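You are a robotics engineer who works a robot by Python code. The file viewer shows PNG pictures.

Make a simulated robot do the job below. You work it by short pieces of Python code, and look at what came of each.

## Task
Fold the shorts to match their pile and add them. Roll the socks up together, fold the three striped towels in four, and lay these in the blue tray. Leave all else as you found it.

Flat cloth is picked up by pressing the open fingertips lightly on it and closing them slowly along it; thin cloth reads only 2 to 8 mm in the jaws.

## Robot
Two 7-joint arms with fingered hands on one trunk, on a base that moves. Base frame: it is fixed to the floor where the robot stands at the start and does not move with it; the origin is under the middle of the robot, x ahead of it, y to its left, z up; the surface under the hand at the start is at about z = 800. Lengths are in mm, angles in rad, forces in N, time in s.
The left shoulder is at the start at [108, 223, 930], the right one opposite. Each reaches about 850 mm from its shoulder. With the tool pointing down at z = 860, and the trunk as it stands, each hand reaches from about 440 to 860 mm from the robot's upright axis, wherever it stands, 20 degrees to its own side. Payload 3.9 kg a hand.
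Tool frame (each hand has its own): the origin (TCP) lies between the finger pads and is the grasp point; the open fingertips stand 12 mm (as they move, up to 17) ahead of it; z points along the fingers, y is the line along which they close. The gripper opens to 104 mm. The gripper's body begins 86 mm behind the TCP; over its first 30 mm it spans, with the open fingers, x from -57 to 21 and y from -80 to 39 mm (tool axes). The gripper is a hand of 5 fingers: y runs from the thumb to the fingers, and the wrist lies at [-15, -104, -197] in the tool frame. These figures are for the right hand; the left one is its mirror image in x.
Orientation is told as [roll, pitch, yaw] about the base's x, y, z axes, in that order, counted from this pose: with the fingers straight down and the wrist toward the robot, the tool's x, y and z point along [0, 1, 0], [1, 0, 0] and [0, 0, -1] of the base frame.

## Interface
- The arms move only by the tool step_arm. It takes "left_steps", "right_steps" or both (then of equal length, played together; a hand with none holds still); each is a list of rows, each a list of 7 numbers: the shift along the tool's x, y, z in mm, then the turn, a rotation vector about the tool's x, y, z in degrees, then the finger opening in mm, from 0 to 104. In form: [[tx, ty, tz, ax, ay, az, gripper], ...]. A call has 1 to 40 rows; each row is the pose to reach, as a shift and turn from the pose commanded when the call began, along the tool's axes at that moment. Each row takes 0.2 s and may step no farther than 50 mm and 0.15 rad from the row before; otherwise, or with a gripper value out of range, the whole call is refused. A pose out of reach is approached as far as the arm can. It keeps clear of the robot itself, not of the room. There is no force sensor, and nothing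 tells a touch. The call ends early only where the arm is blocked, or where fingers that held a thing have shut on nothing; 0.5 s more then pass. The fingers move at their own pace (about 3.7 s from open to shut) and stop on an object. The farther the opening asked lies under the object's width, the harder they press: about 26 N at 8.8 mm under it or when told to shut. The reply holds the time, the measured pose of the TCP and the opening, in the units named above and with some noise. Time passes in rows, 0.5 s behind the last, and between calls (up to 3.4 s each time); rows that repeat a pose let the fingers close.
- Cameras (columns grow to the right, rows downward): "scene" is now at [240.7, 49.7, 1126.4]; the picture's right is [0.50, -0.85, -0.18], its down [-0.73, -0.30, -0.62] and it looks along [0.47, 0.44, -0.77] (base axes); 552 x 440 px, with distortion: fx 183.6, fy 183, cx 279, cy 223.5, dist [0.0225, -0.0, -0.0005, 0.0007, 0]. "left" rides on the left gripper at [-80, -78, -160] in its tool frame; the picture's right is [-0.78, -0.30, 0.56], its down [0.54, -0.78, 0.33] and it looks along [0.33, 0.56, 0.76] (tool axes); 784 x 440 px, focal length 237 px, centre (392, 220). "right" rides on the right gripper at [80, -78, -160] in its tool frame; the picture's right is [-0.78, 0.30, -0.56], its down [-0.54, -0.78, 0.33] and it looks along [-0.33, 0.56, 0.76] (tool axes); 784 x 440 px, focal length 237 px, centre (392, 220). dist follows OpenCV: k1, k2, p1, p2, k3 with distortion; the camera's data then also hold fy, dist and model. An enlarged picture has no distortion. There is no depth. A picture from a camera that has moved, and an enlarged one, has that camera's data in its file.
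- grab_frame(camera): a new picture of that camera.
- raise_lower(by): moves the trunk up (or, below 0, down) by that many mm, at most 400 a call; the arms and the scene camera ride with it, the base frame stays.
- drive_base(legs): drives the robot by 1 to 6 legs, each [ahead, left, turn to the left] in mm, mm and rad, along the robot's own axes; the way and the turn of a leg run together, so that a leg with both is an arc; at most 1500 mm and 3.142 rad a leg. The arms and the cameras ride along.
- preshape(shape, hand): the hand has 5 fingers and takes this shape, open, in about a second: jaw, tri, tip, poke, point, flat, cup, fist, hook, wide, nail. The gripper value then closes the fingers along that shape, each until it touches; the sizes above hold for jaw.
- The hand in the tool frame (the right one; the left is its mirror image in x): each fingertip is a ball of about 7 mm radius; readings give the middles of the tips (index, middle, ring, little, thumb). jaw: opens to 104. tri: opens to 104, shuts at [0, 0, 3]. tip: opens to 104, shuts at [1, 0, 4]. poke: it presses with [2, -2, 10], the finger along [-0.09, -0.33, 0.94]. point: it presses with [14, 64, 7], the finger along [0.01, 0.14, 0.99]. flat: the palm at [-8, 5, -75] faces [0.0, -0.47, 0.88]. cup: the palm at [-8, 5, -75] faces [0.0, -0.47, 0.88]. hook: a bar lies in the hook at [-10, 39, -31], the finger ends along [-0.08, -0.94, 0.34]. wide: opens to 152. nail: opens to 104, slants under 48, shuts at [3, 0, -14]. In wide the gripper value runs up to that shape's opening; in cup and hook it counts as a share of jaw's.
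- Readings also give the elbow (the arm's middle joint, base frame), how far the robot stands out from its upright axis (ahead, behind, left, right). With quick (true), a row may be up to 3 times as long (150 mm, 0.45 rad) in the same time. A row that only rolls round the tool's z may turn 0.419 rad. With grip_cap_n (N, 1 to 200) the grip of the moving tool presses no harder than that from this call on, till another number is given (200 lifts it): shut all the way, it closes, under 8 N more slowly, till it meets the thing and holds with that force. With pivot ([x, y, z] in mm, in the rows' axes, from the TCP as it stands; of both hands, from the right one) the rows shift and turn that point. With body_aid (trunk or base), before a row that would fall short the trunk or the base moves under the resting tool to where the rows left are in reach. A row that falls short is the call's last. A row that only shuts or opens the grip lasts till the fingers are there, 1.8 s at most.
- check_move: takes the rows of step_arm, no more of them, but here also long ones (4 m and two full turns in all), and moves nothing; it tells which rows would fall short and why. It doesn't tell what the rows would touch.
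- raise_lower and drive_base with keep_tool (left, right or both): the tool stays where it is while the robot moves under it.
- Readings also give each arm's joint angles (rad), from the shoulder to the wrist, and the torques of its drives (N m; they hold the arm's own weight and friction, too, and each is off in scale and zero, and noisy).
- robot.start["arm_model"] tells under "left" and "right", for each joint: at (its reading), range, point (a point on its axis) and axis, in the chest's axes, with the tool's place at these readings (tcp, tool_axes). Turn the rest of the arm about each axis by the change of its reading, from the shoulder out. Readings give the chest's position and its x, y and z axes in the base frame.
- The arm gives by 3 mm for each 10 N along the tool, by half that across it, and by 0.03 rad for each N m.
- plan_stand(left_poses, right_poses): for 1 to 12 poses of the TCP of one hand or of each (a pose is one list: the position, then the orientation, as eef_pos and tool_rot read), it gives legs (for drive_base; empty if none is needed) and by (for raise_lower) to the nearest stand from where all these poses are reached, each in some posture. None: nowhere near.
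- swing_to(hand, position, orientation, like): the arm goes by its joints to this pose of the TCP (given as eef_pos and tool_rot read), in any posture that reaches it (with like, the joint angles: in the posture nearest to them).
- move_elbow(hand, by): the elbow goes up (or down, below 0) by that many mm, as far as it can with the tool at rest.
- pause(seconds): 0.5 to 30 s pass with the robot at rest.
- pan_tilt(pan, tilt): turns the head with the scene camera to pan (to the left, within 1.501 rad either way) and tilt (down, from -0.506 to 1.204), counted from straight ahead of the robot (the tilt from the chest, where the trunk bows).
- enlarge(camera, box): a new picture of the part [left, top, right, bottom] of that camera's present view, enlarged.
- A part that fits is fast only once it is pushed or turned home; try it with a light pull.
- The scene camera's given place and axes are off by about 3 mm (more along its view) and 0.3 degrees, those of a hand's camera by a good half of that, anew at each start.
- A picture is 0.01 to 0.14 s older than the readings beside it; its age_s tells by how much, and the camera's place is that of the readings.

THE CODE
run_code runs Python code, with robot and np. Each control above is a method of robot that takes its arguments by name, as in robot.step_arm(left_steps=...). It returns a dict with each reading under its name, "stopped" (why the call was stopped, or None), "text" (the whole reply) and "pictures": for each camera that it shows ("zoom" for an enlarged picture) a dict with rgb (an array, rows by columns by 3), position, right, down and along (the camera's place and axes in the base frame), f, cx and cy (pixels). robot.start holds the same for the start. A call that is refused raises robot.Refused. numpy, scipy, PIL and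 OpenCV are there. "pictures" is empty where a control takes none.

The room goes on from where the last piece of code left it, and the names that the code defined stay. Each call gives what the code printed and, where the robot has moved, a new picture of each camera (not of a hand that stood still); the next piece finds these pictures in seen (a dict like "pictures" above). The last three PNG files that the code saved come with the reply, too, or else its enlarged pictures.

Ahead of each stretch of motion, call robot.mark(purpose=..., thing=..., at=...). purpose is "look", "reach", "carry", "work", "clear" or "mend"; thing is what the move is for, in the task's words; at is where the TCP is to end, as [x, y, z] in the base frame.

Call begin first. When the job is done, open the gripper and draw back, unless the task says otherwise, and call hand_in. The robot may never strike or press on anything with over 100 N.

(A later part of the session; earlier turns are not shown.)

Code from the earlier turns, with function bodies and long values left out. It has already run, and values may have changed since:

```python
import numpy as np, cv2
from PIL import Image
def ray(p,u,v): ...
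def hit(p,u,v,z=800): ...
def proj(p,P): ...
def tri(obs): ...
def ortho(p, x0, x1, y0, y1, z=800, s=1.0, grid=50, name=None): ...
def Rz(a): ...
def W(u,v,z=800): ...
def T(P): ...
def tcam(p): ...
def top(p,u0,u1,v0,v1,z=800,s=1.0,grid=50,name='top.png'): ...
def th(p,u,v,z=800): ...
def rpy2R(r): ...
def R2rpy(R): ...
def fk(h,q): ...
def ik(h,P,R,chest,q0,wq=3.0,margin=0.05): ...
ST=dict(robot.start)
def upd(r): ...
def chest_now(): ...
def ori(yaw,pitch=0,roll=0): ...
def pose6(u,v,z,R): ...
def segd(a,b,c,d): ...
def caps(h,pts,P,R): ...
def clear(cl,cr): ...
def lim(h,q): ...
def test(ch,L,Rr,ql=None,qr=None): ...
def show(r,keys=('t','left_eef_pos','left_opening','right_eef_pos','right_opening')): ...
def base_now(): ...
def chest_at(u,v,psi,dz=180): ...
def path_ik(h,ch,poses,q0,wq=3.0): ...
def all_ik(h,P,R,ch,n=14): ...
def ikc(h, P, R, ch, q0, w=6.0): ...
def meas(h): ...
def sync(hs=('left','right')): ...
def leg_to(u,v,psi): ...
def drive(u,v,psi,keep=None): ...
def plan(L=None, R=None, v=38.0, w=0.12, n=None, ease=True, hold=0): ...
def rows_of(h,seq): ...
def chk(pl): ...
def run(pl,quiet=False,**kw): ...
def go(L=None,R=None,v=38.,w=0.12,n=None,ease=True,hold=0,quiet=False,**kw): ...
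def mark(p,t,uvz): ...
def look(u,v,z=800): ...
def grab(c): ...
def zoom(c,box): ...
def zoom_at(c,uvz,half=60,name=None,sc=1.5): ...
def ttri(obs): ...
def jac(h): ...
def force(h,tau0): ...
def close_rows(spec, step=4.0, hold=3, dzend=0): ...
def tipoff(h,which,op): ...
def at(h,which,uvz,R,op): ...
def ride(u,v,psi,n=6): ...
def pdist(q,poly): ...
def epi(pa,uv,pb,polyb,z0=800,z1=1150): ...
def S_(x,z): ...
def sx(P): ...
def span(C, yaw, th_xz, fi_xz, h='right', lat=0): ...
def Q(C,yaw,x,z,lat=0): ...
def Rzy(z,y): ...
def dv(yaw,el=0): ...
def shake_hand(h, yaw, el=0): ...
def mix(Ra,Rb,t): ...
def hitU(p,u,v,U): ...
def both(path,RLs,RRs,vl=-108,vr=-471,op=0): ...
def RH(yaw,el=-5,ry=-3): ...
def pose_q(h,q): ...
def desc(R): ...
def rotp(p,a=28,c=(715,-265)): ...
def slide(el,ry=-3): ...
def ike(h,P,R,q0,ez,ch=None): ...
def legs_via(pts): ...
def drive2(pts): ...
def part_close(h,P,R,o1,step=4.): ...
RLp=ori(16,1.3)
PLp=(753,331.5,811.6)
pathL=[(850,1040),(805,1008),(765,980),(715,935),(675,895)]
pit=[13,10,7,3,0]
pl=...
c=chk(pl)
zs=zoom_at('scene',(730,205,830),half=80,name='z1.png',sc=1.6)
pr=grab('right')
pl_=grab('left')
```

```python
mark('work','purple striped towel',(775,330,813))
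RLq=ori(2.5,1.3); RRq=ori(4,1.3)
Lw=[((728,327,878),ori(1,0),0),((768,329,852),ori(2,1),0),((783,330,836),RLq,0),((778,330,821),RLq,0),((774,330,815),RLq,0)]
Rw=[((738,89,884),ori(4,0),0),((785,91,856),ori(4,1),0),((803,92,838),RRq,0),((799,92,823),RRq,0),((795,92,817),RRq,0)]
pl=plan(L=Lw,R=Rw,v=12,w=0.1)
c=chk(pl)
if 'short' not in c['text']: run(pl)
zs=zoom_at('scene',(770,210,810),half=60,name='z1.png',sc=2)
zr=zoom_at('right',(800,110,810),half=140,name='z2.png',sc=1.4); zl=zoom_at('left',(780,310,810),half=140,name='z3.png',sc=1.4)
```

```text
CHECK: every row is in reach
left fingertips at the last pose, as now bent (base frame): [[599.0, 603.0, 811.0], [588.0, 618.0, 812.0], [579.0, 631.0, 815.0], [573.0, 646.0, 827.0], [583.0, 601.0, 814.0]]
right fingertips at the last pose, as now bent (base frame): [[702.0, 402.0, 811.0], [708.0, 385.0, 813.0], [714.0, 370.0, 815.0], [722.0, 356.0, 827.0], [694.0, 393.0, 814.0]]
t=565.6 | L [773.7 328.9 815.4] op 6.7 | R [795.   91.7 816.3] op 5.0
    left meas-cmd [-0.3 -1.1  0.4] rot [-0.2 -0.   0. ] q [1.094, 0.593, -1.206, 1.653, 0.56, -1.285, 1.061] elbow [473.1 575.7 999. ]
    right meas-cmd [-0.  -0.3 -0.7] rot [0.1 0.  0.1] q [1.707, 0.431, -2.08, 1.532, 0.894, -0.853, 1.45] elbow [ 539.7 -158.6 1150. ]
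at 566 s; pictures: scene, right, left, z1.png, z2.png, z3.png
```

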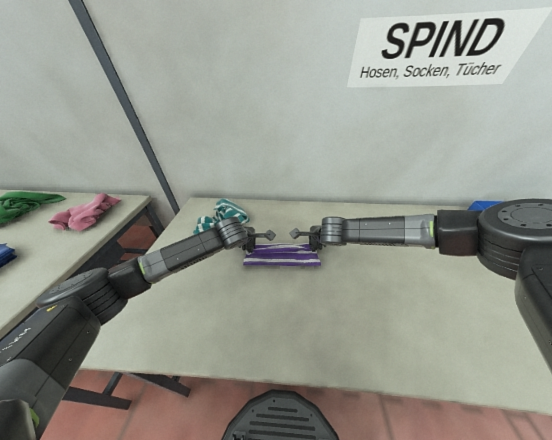

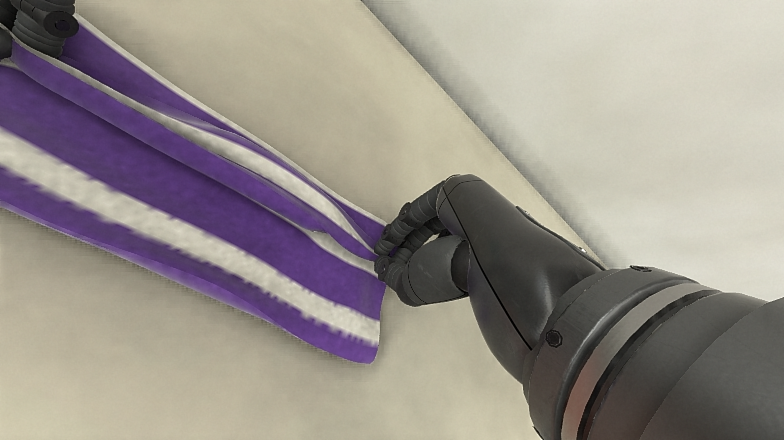

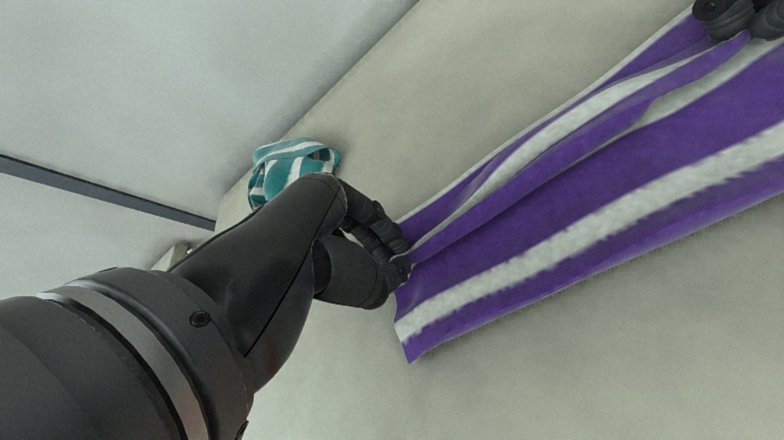

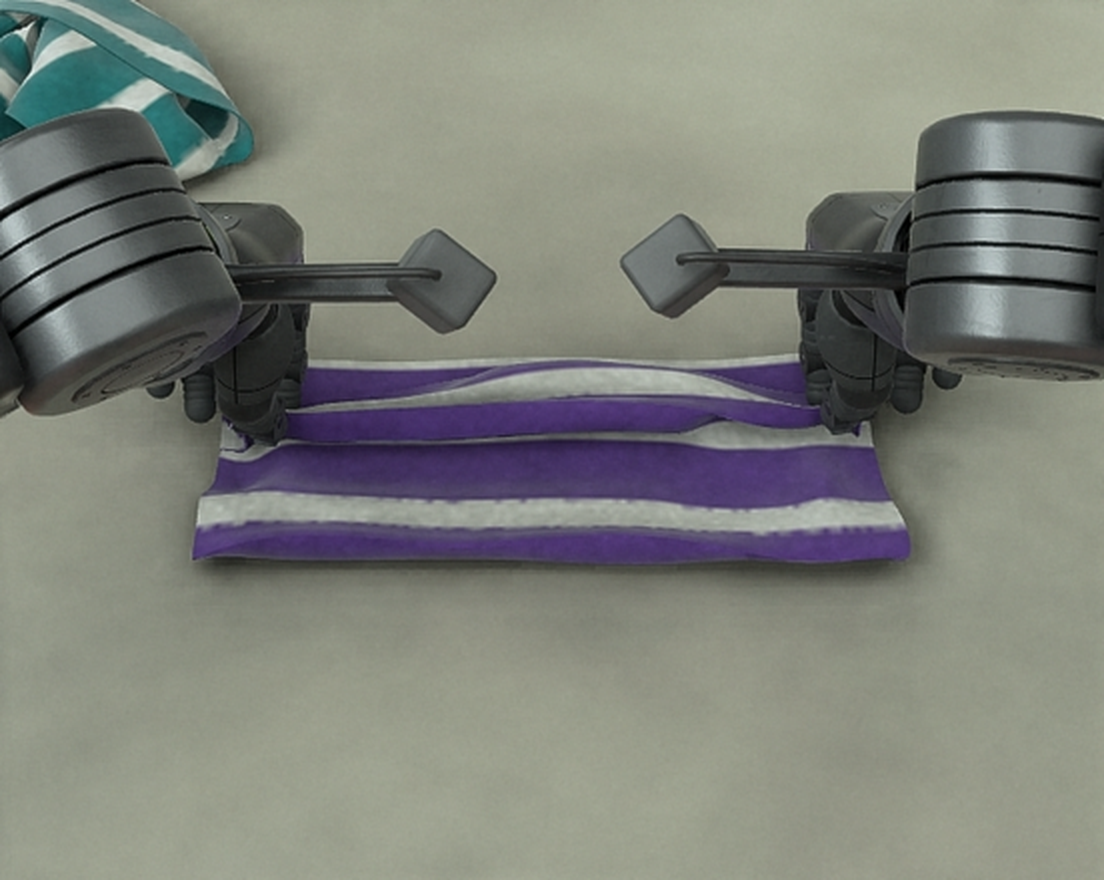

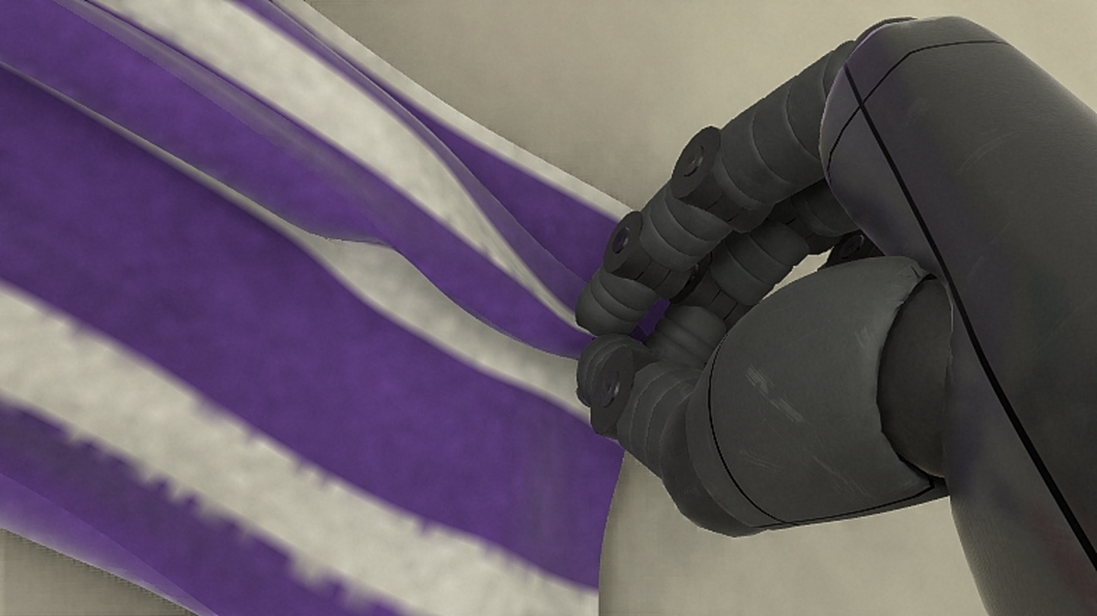

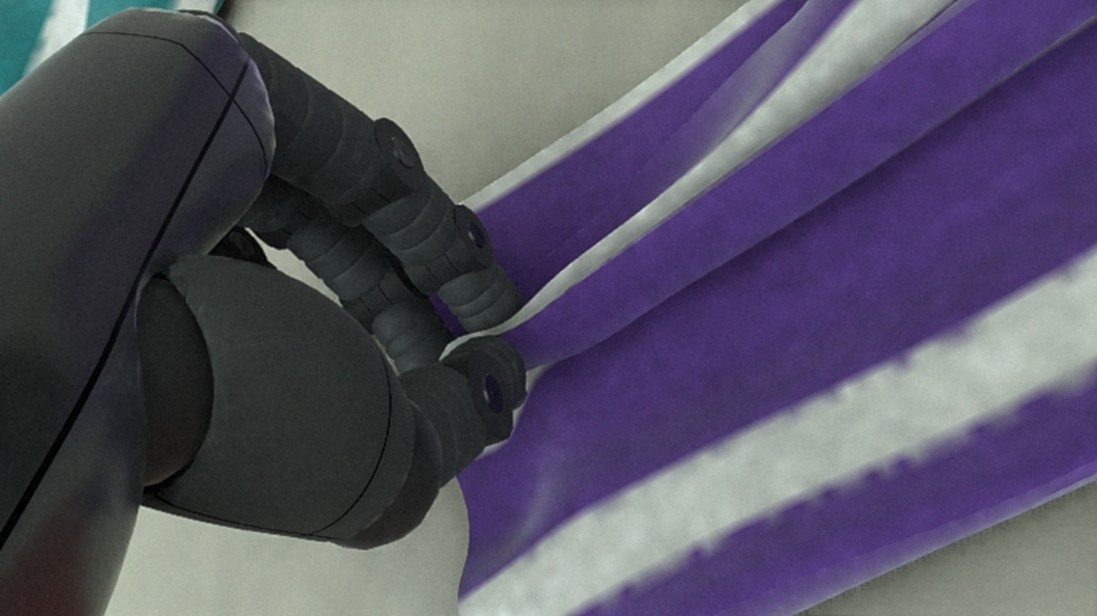

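```python
go(L=[((785,330,818),RLq,0),((786,330,812.5),RLq,0)],R=[((803,92,819),RRq,0),((804,92,813),RRq,0)],v=6,ease=False,quiet=True)
n=11; ops=np.linspace(6,48,n)
run({'left':[(W(786+0.5*(o-6),330+0.02*(o-6),812.3),RLq,o) for o in ops]+[(W(807,331,812.3),RLq,48)],'right':[(W(804+0.5*(o-6)*0.85,92+0.03*(o-6),812.6),RRq,6+(o-6)*0.85) for o in ops]+[(W(822,93,812.6),RRq,41.7)]},quiet=True)
mark('reach','purple striped towel',(770,212,812))
pl=plan(L=[((807,331,835),RLq,48),((770,380,910),ori(-5,5),48),((700,470,970),ori(-20,12),45)],R=[((822,93,835),RRq,42),((815,105,885),ori(25,1.4),52),((785,170,900),ori(80,1.4),66)],v=24,w=0.125)
c=chk(pl)
if 'short' not in c['text']: run(pl)
zs=zoom_at('scene',(770,210,810),half=60,name='z1.png',sc=2)
top(zs,640,900,20,400,z=805,s=2.4,grid=50,name='top.png')
```

```text
CHECK: every row is in reach
left fingertips at the last pose, as now bent (base frame): [[495.0, 700.0, 972.0], [494.0, 717.0, 972.0], [492.0, 734.0, 976.0], [491.0, 748.0, 988.0], [433.0, 703.0, 960.0]]
right fingertips at the last pose, as now bent (base frame): [[646.0, 485.0, 895.0], [662.0, 490.0, 895.0], [678.0, 495.0, 899.0], [693.0, 500.0, 911.0], [664.0, 431.0, 894.0]]
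t=573.8 | L [700.2 469.9 969.6] op 46.0 | R [784.8 169.7 898.2] op 64.7
    left meas-cmd [ 0.2 -0.1 -0.4] rot [0.1 0.  0.3] q [1.155, 1.269, -0.997, 2.051, 1.14, -0.946, 0.471] elbow [ 331.7  714.3 1095. ]
    right meas-cmd [-0.2 -0.3 -1.8] rot [-0.1  0.1  0.1] q [1.592, 0.361, -1.637, 1.112, 2.033, -0.965, -0.805] elbow [ 547.6 -134.7 1123. ]
at 574 s; pictures: scene, right, left, z1.png, top.png
```

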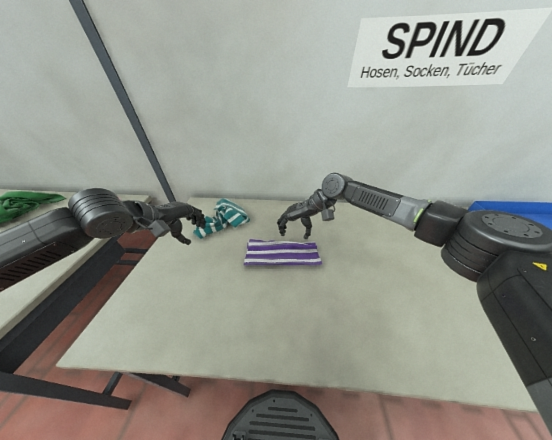

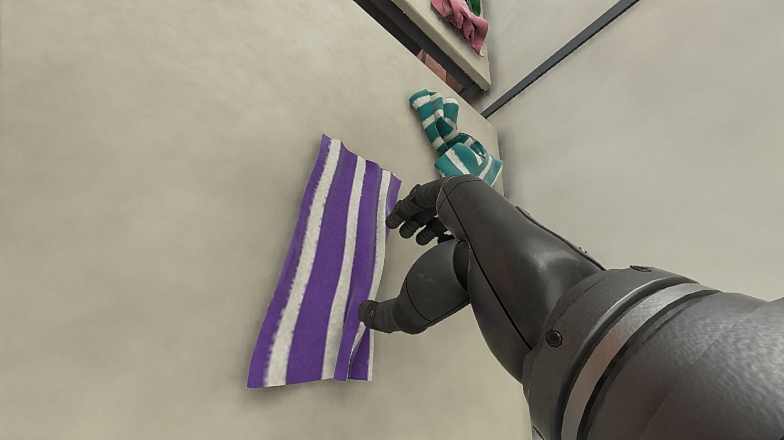

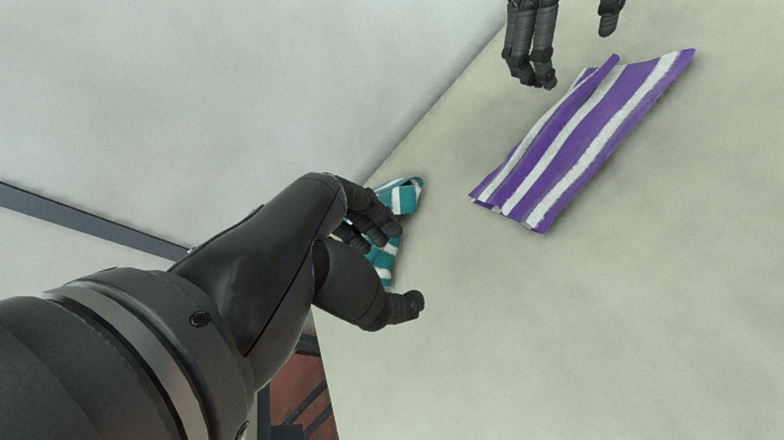

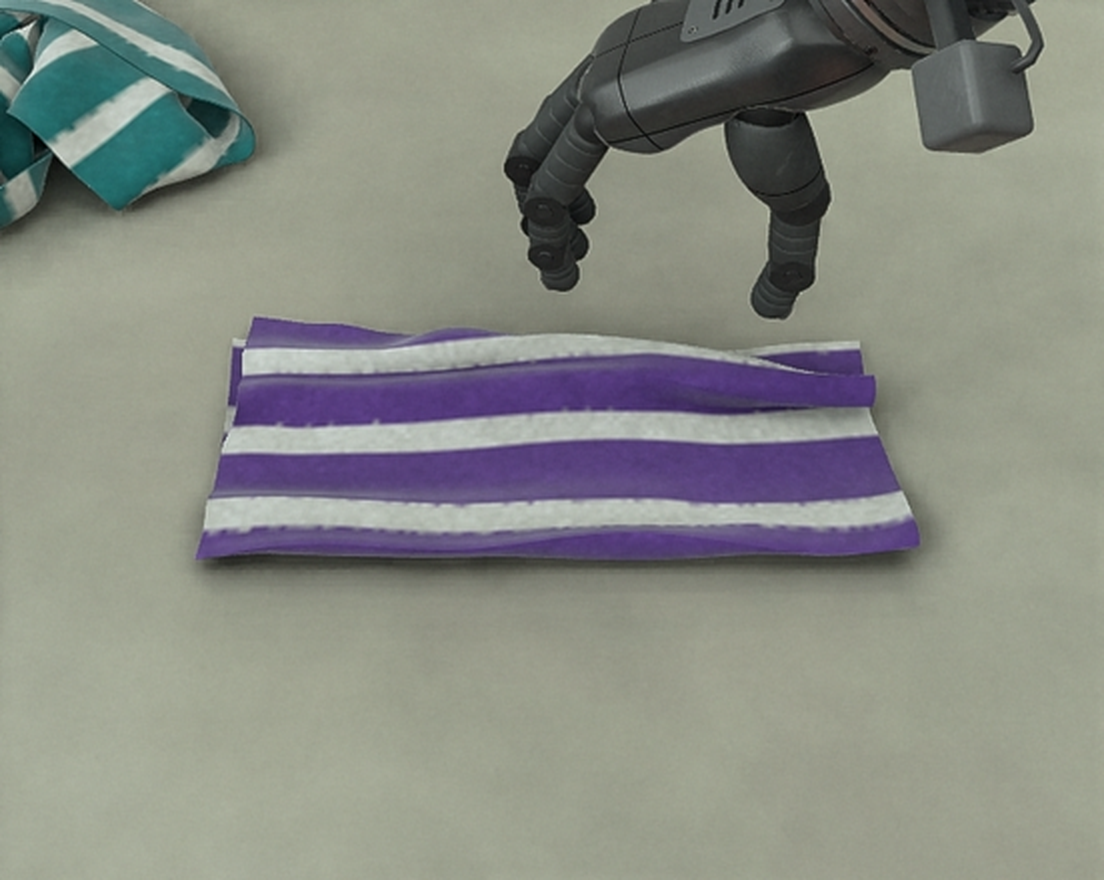

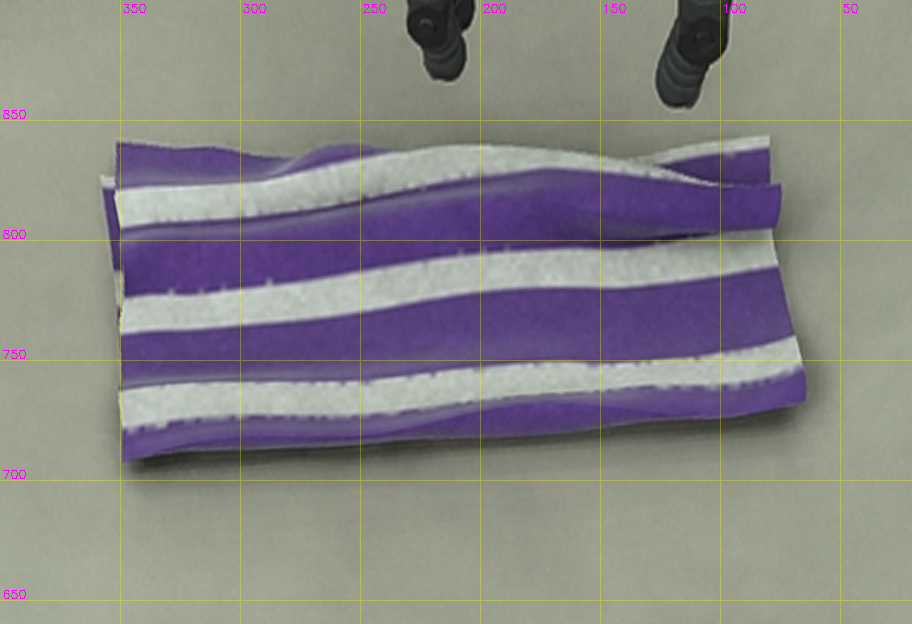

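```python
import inspect
ps=grab('scene'); Image.fromarray(ps['rgb']).resize((1104,880),Image.LANCZOS).save('a.png')
z=zoom_at('right',(790,200,805),half=150,name='b.png')
z2=zoom_at('left',(790,200,805),half=110,name='c.png')
```

```text
at 574 s; pictures: a.png, b.png, c.png
```

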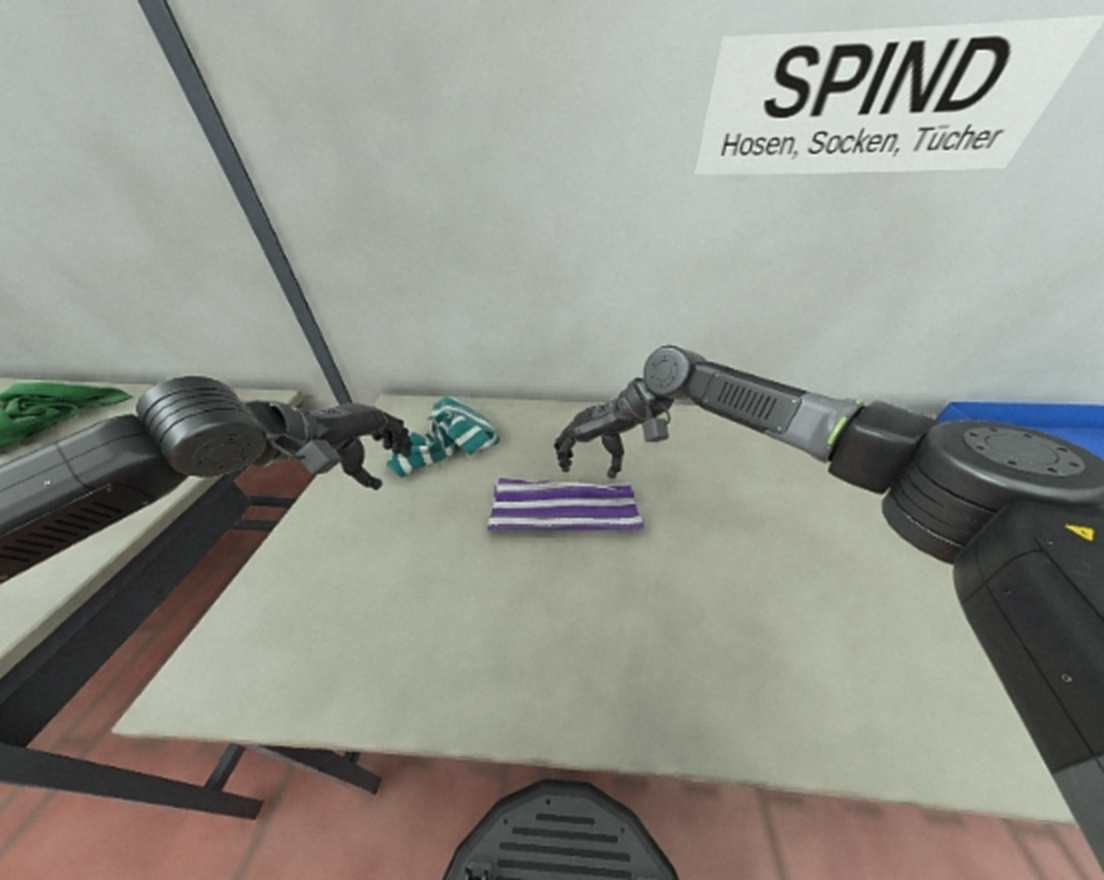

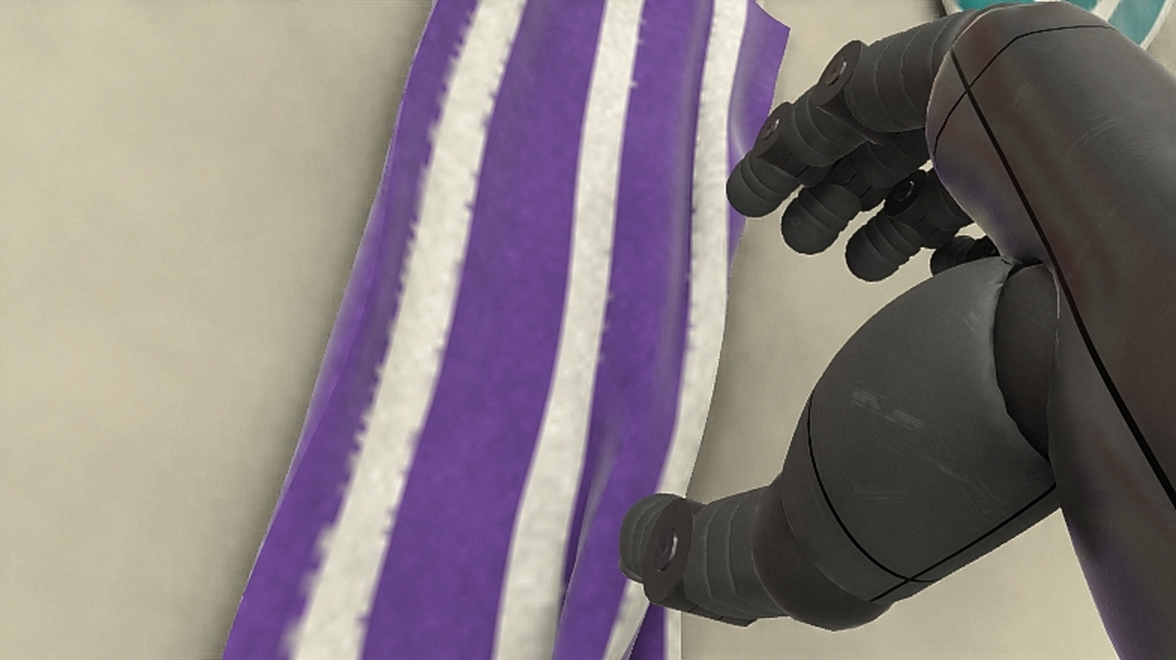

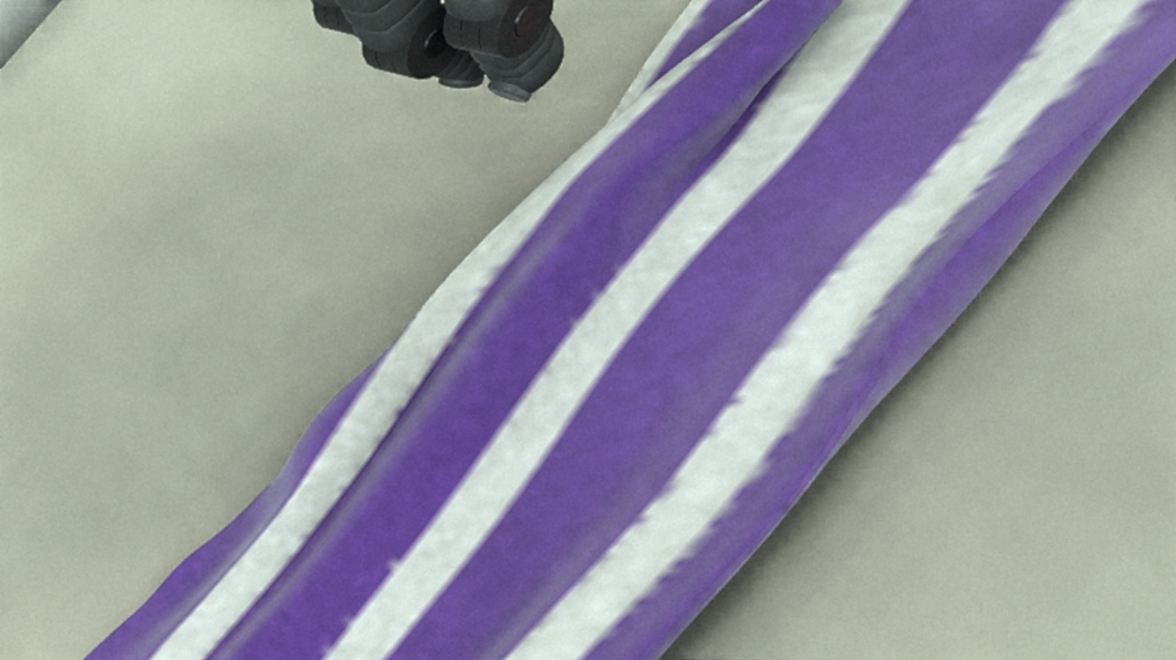

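```python
pr=grab('right'); Image.fromarray(pr['rgb']).resize((1568,880),Image.LANCZOS).save('a.png')
z=zoom_at('scene',(790,190,805),half=50,name='b.png',sc=2)
z2=zoom_at('left',(810,100,805),half=70,name='c.png')
```

```text
at 574 s; pictures: a.png, b.png, c.png
```

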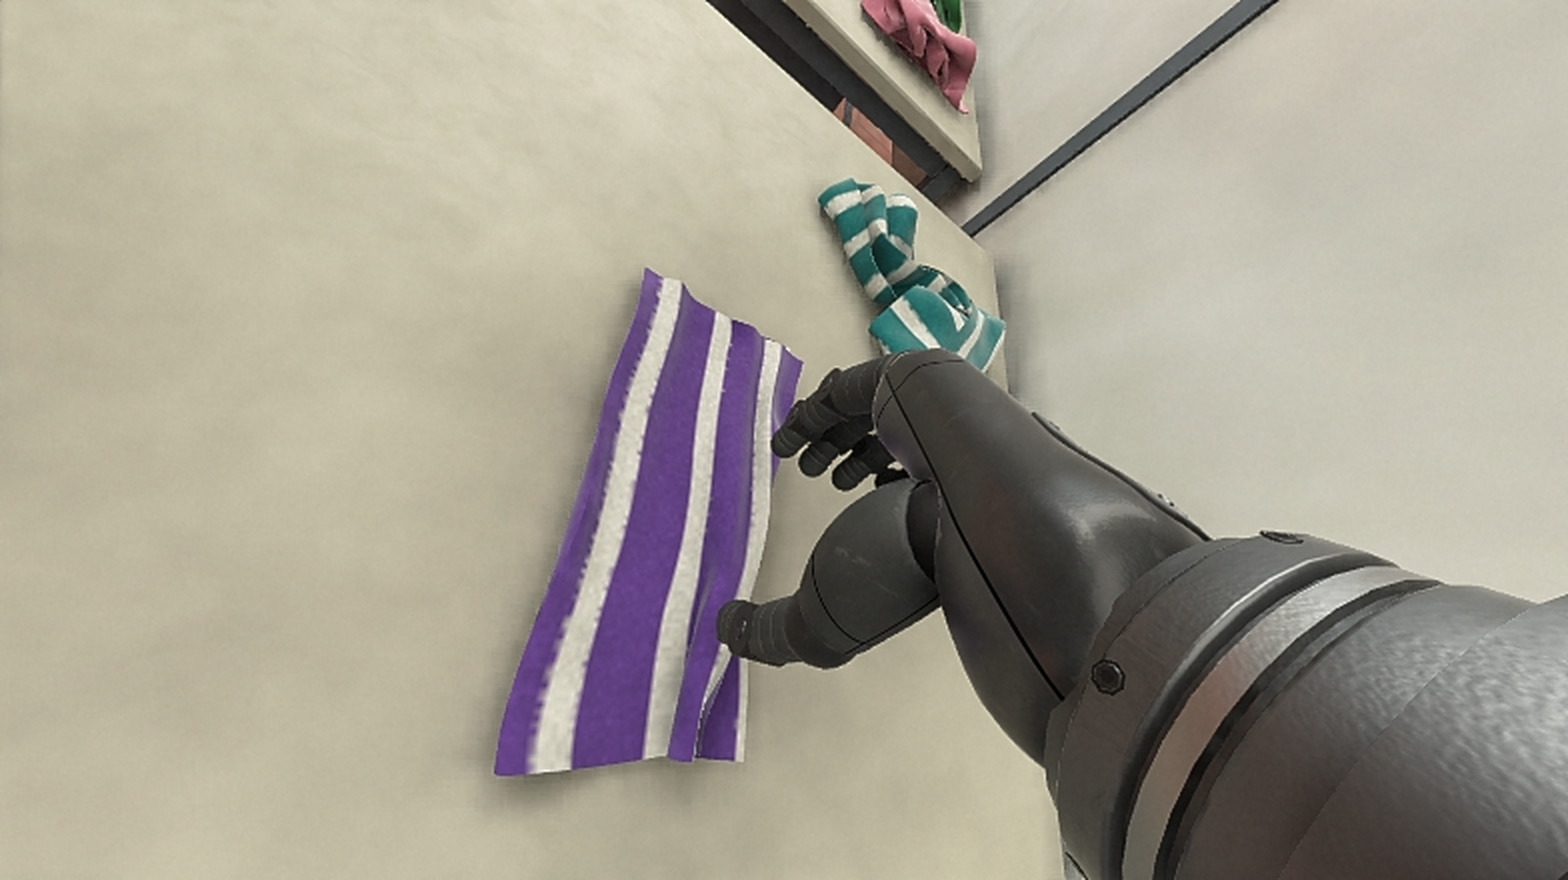

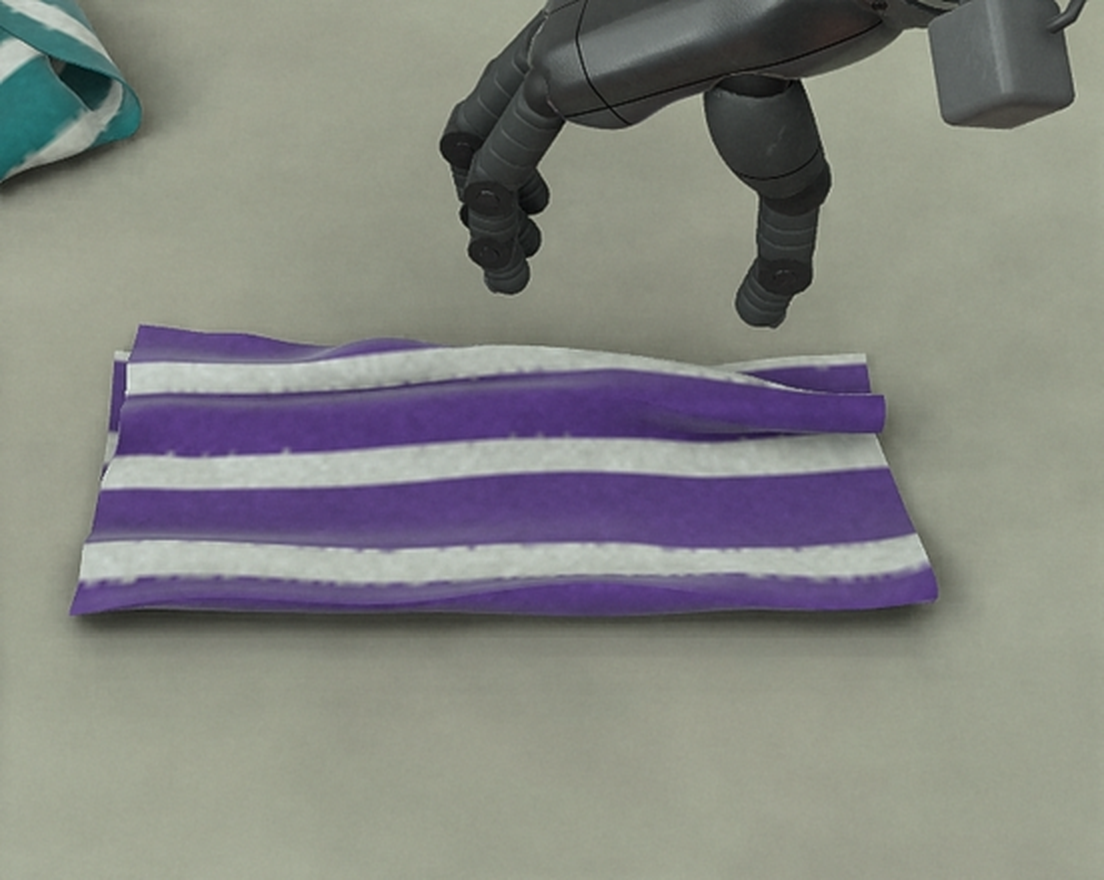

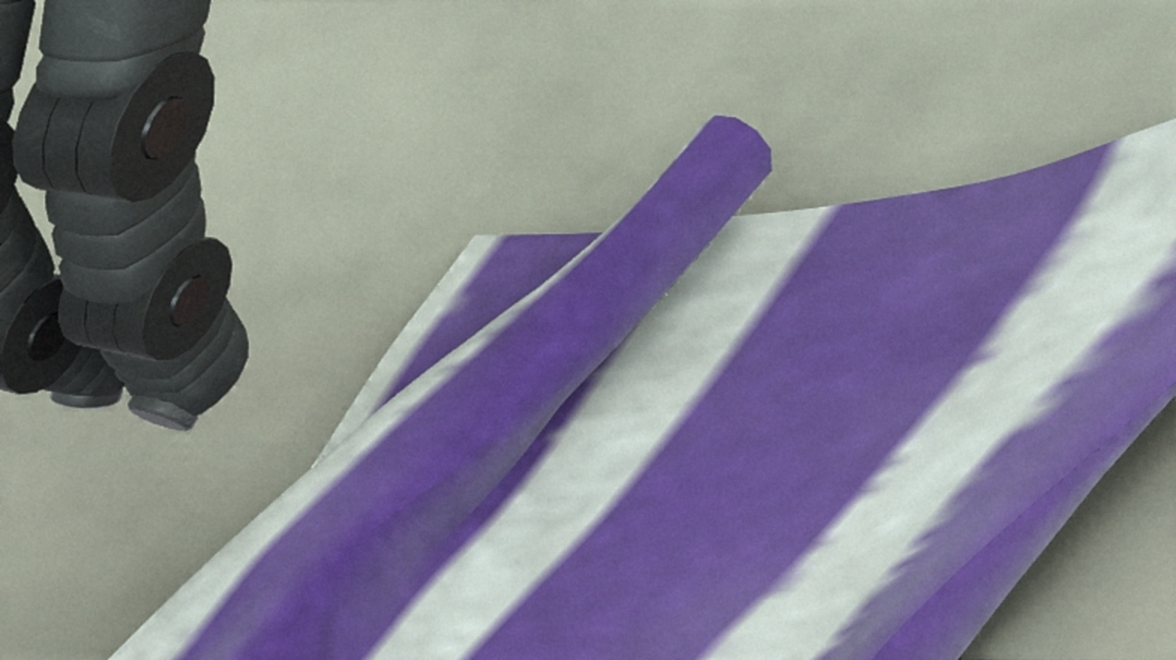

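```python
zr=zoom('right',[290,320,420,393]); Image.fromarray(zr['rgb']).resize((1568,880),Image.LANCZOS).save('a.png')
zs=zoom_at('scene',(800,90,815),half=22,name='b.png',sc=2)
print(T(zr['position']),T(zs['position']),T(z2['position']))
```

```text
[ 692.1  103.9 1057.3] [ 315.5  190.2 1358.1] [ 570.8  431.3 1110.4]
at 574 s; pictures: a.png, b.png
```

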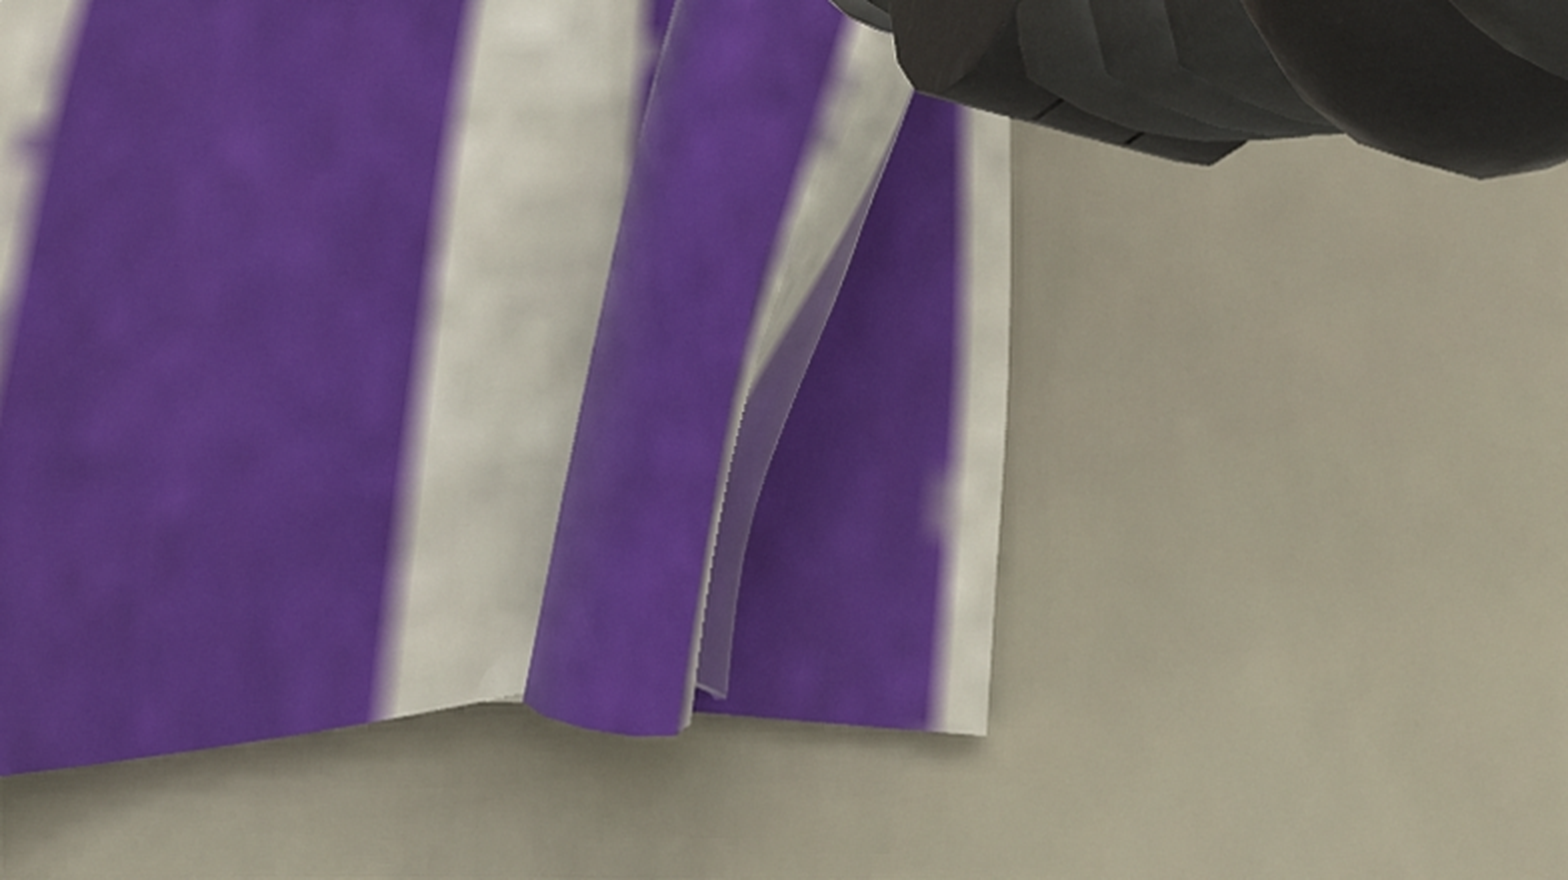

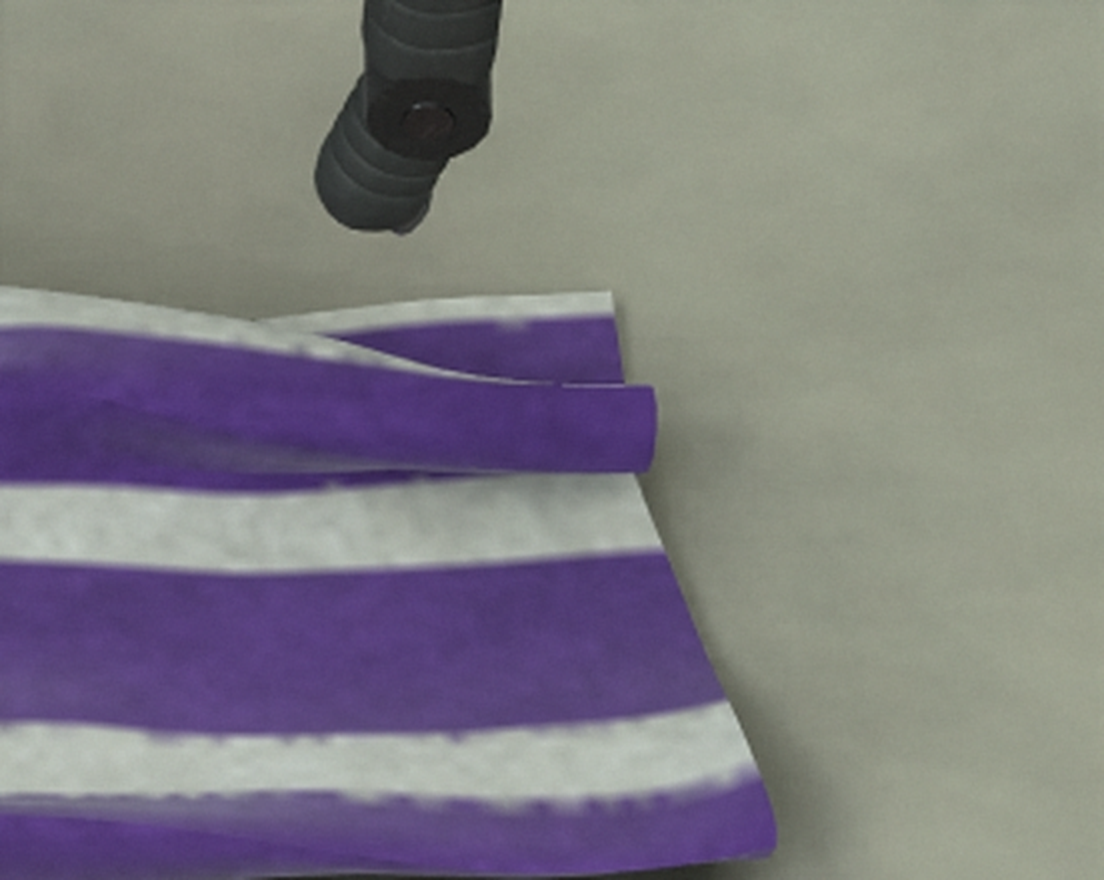

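```python
print(ttri([(zr,680/2,733/2),(zs,652/2,388/2),(z2,714/1.5,118/1.5)]))
print(ttri([(zr,527/2,703/2),(zs,650/2,468/2),(z2,771/1.5,160/1.5)]))
print(ttri([(zr,987/2,735/2),(zs,610/2,292/2),(z2,474/1.5,236/1.5)]))
print(ttri([(zr,378/2,720/2),(zs,664/2,552/2),(z2,838/1.5,206/1.5)]))
for z in (803,810,820): print(z,th(zr,727/2,695/2,z))
```

```text
(array([803.2,  81.1, 828.8]), array([2.7, 2.7, 0.5]))
(array([794.8,  81.1, 820.4]), array([2.6, 2.9, 1. ]))
(array([841.6,  81.9, 809. ]), array([2.2, 2.5, 0.7]))
(array([787.9,  77.9, 808.9]), array([2.8, 2.7, 0.7]))
803 [820.8  84.1 803. ]
810 [817.2  84.6 810. ]
820 [812.2  85.4 820. ]
at 574 s; pictures: none, as the robot has not moved
```

```python
Rp=ori(93,1.3)
mark('reach','purple striped towel',(773,214,810))
pl=plan(R=[((775,208,852),Rp,66),((773,214,822),Rp,66),((773,214,809.5),Rp,66)],v=22)
c=chk(pl); print('short' in c['text'])
run(pl)
mark('work','purple striped towel',(773,214,810))
r=run(close_rows({'right':((773,214,809.5),(773,214,809.5),Rp)},step=4,hold=3))
print(force('right') if 'force' in globals() else '')
z=zoom_at('right',(780,214,815),half=150,name='b.png')
z2=zoom_at('left',(780,214,815),half=110,name='c.png')
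zs=zoom_at('scene',(790,200,805),half=50,name='a.png',sc=2)
```

```text
CHECK: every row is in reach
right fingertips at the last pose, as now bent (base frame): [[607.0, 529.0, 804.0], [622.0, 537.0, 804.0], [637.0, 544.0, 808.0], [650.0, 553.0, 821.0], [647.0, 460.0, 804.0]]
False
t=575.7 | L [699.5 470.4 970.3] op 46.0 | R [772.7 215.4 812.9] op 65.1
    right meas-cmd [-0.3  1.4  3.4] rot [-0.1 -0.2 -0. ] q [1.422, 0.159, -1.602, 0.834, 2.066, -1.026, -1.154] elbow [ 552.2  -69.4 1068. ]
t=582.4 | L [700.  470.5 969.8] op 46.0 | R [773.6 215.6 812.2] op 9.7
    right meas-cmd [0.6 1.6 2.7] rot [ 0.6 -0.1 -0. ] q [1.417, 0.162, -1.595, 0.834, 2.073, -1.025, -1.164] elbow [ 551.9  -70.4 1067. ]
Traceback (most recent call last):
  File "code179", line 8, in <module>
    print(force('right') if 'force' in globals() else '')
          ~~~~~^^^^^^^^^
TypeError: force() missing 1 required positional argument: 'tau0'
at 582 s; pictures: scene, right
```

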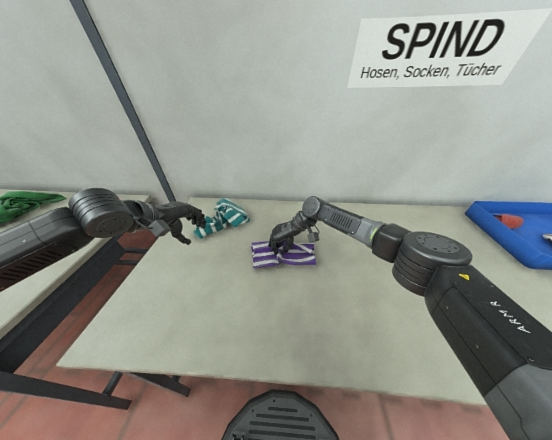

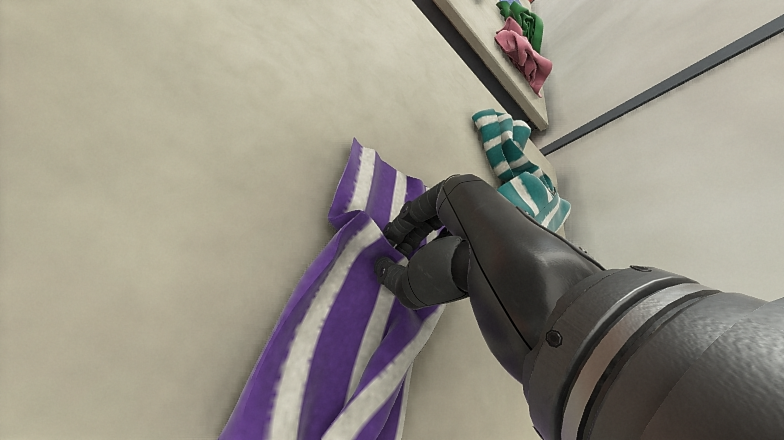

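```python
z2=zoom_at('left',(780,214,815),half=110,name='c.png')
zs=zoom_at('scene',(790,200,805),half=50,name='a.png',sc=2)
```

```text
at 582 s; pictures: c.png, a.png
```

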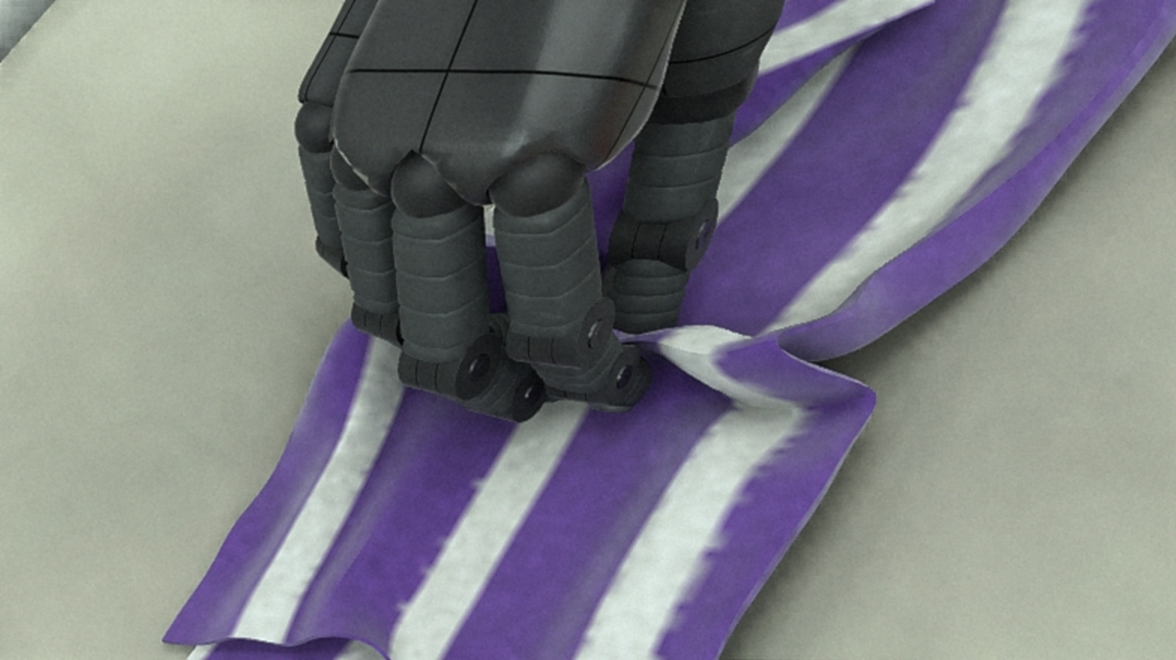

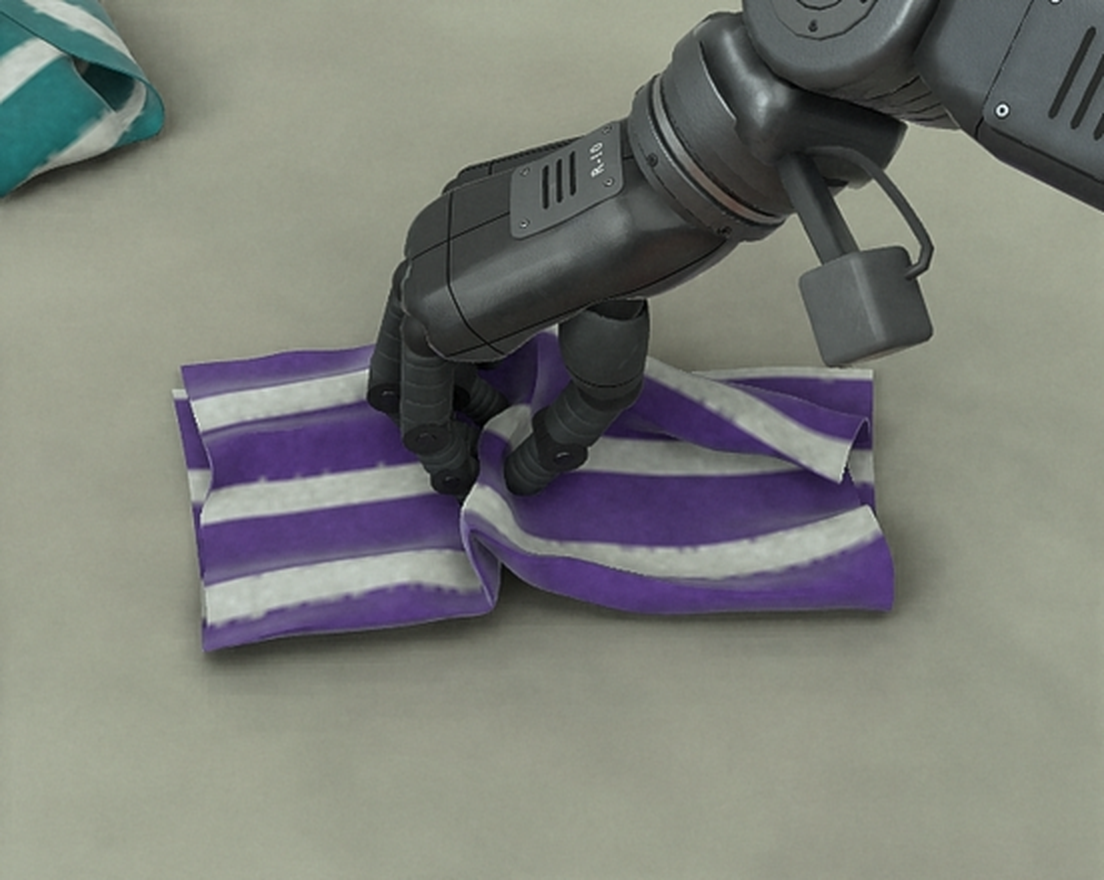

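```python
mark('work','purple striped towel',(773,214,1000))
go(R=[((773,214,860),Rp,0),((773,214,1000),ori(92,6),0)],v=16)
z2=zoom_at('left',(780,214,930),half=140,name='c.png')
zs=zoom_at('scene',(780,214,930),half=55,name='a.png',sc=2)
```

```text
t=586.4 | L [700.3 470.5 969.7] op 46.0 | R [771.9 213.2 998.1] op 9.0
    right meas-cmd [-1.1 -0.8 -1.9] rot [-0.4  0.   0.2] q [1.705, 0.258, -1.527, 0.991, 2.183, -1.183, -0.958] elbow [ 555.2 -101.1 1159. ]
at 587 s; pictures: scene, right, c.png, a.png
```

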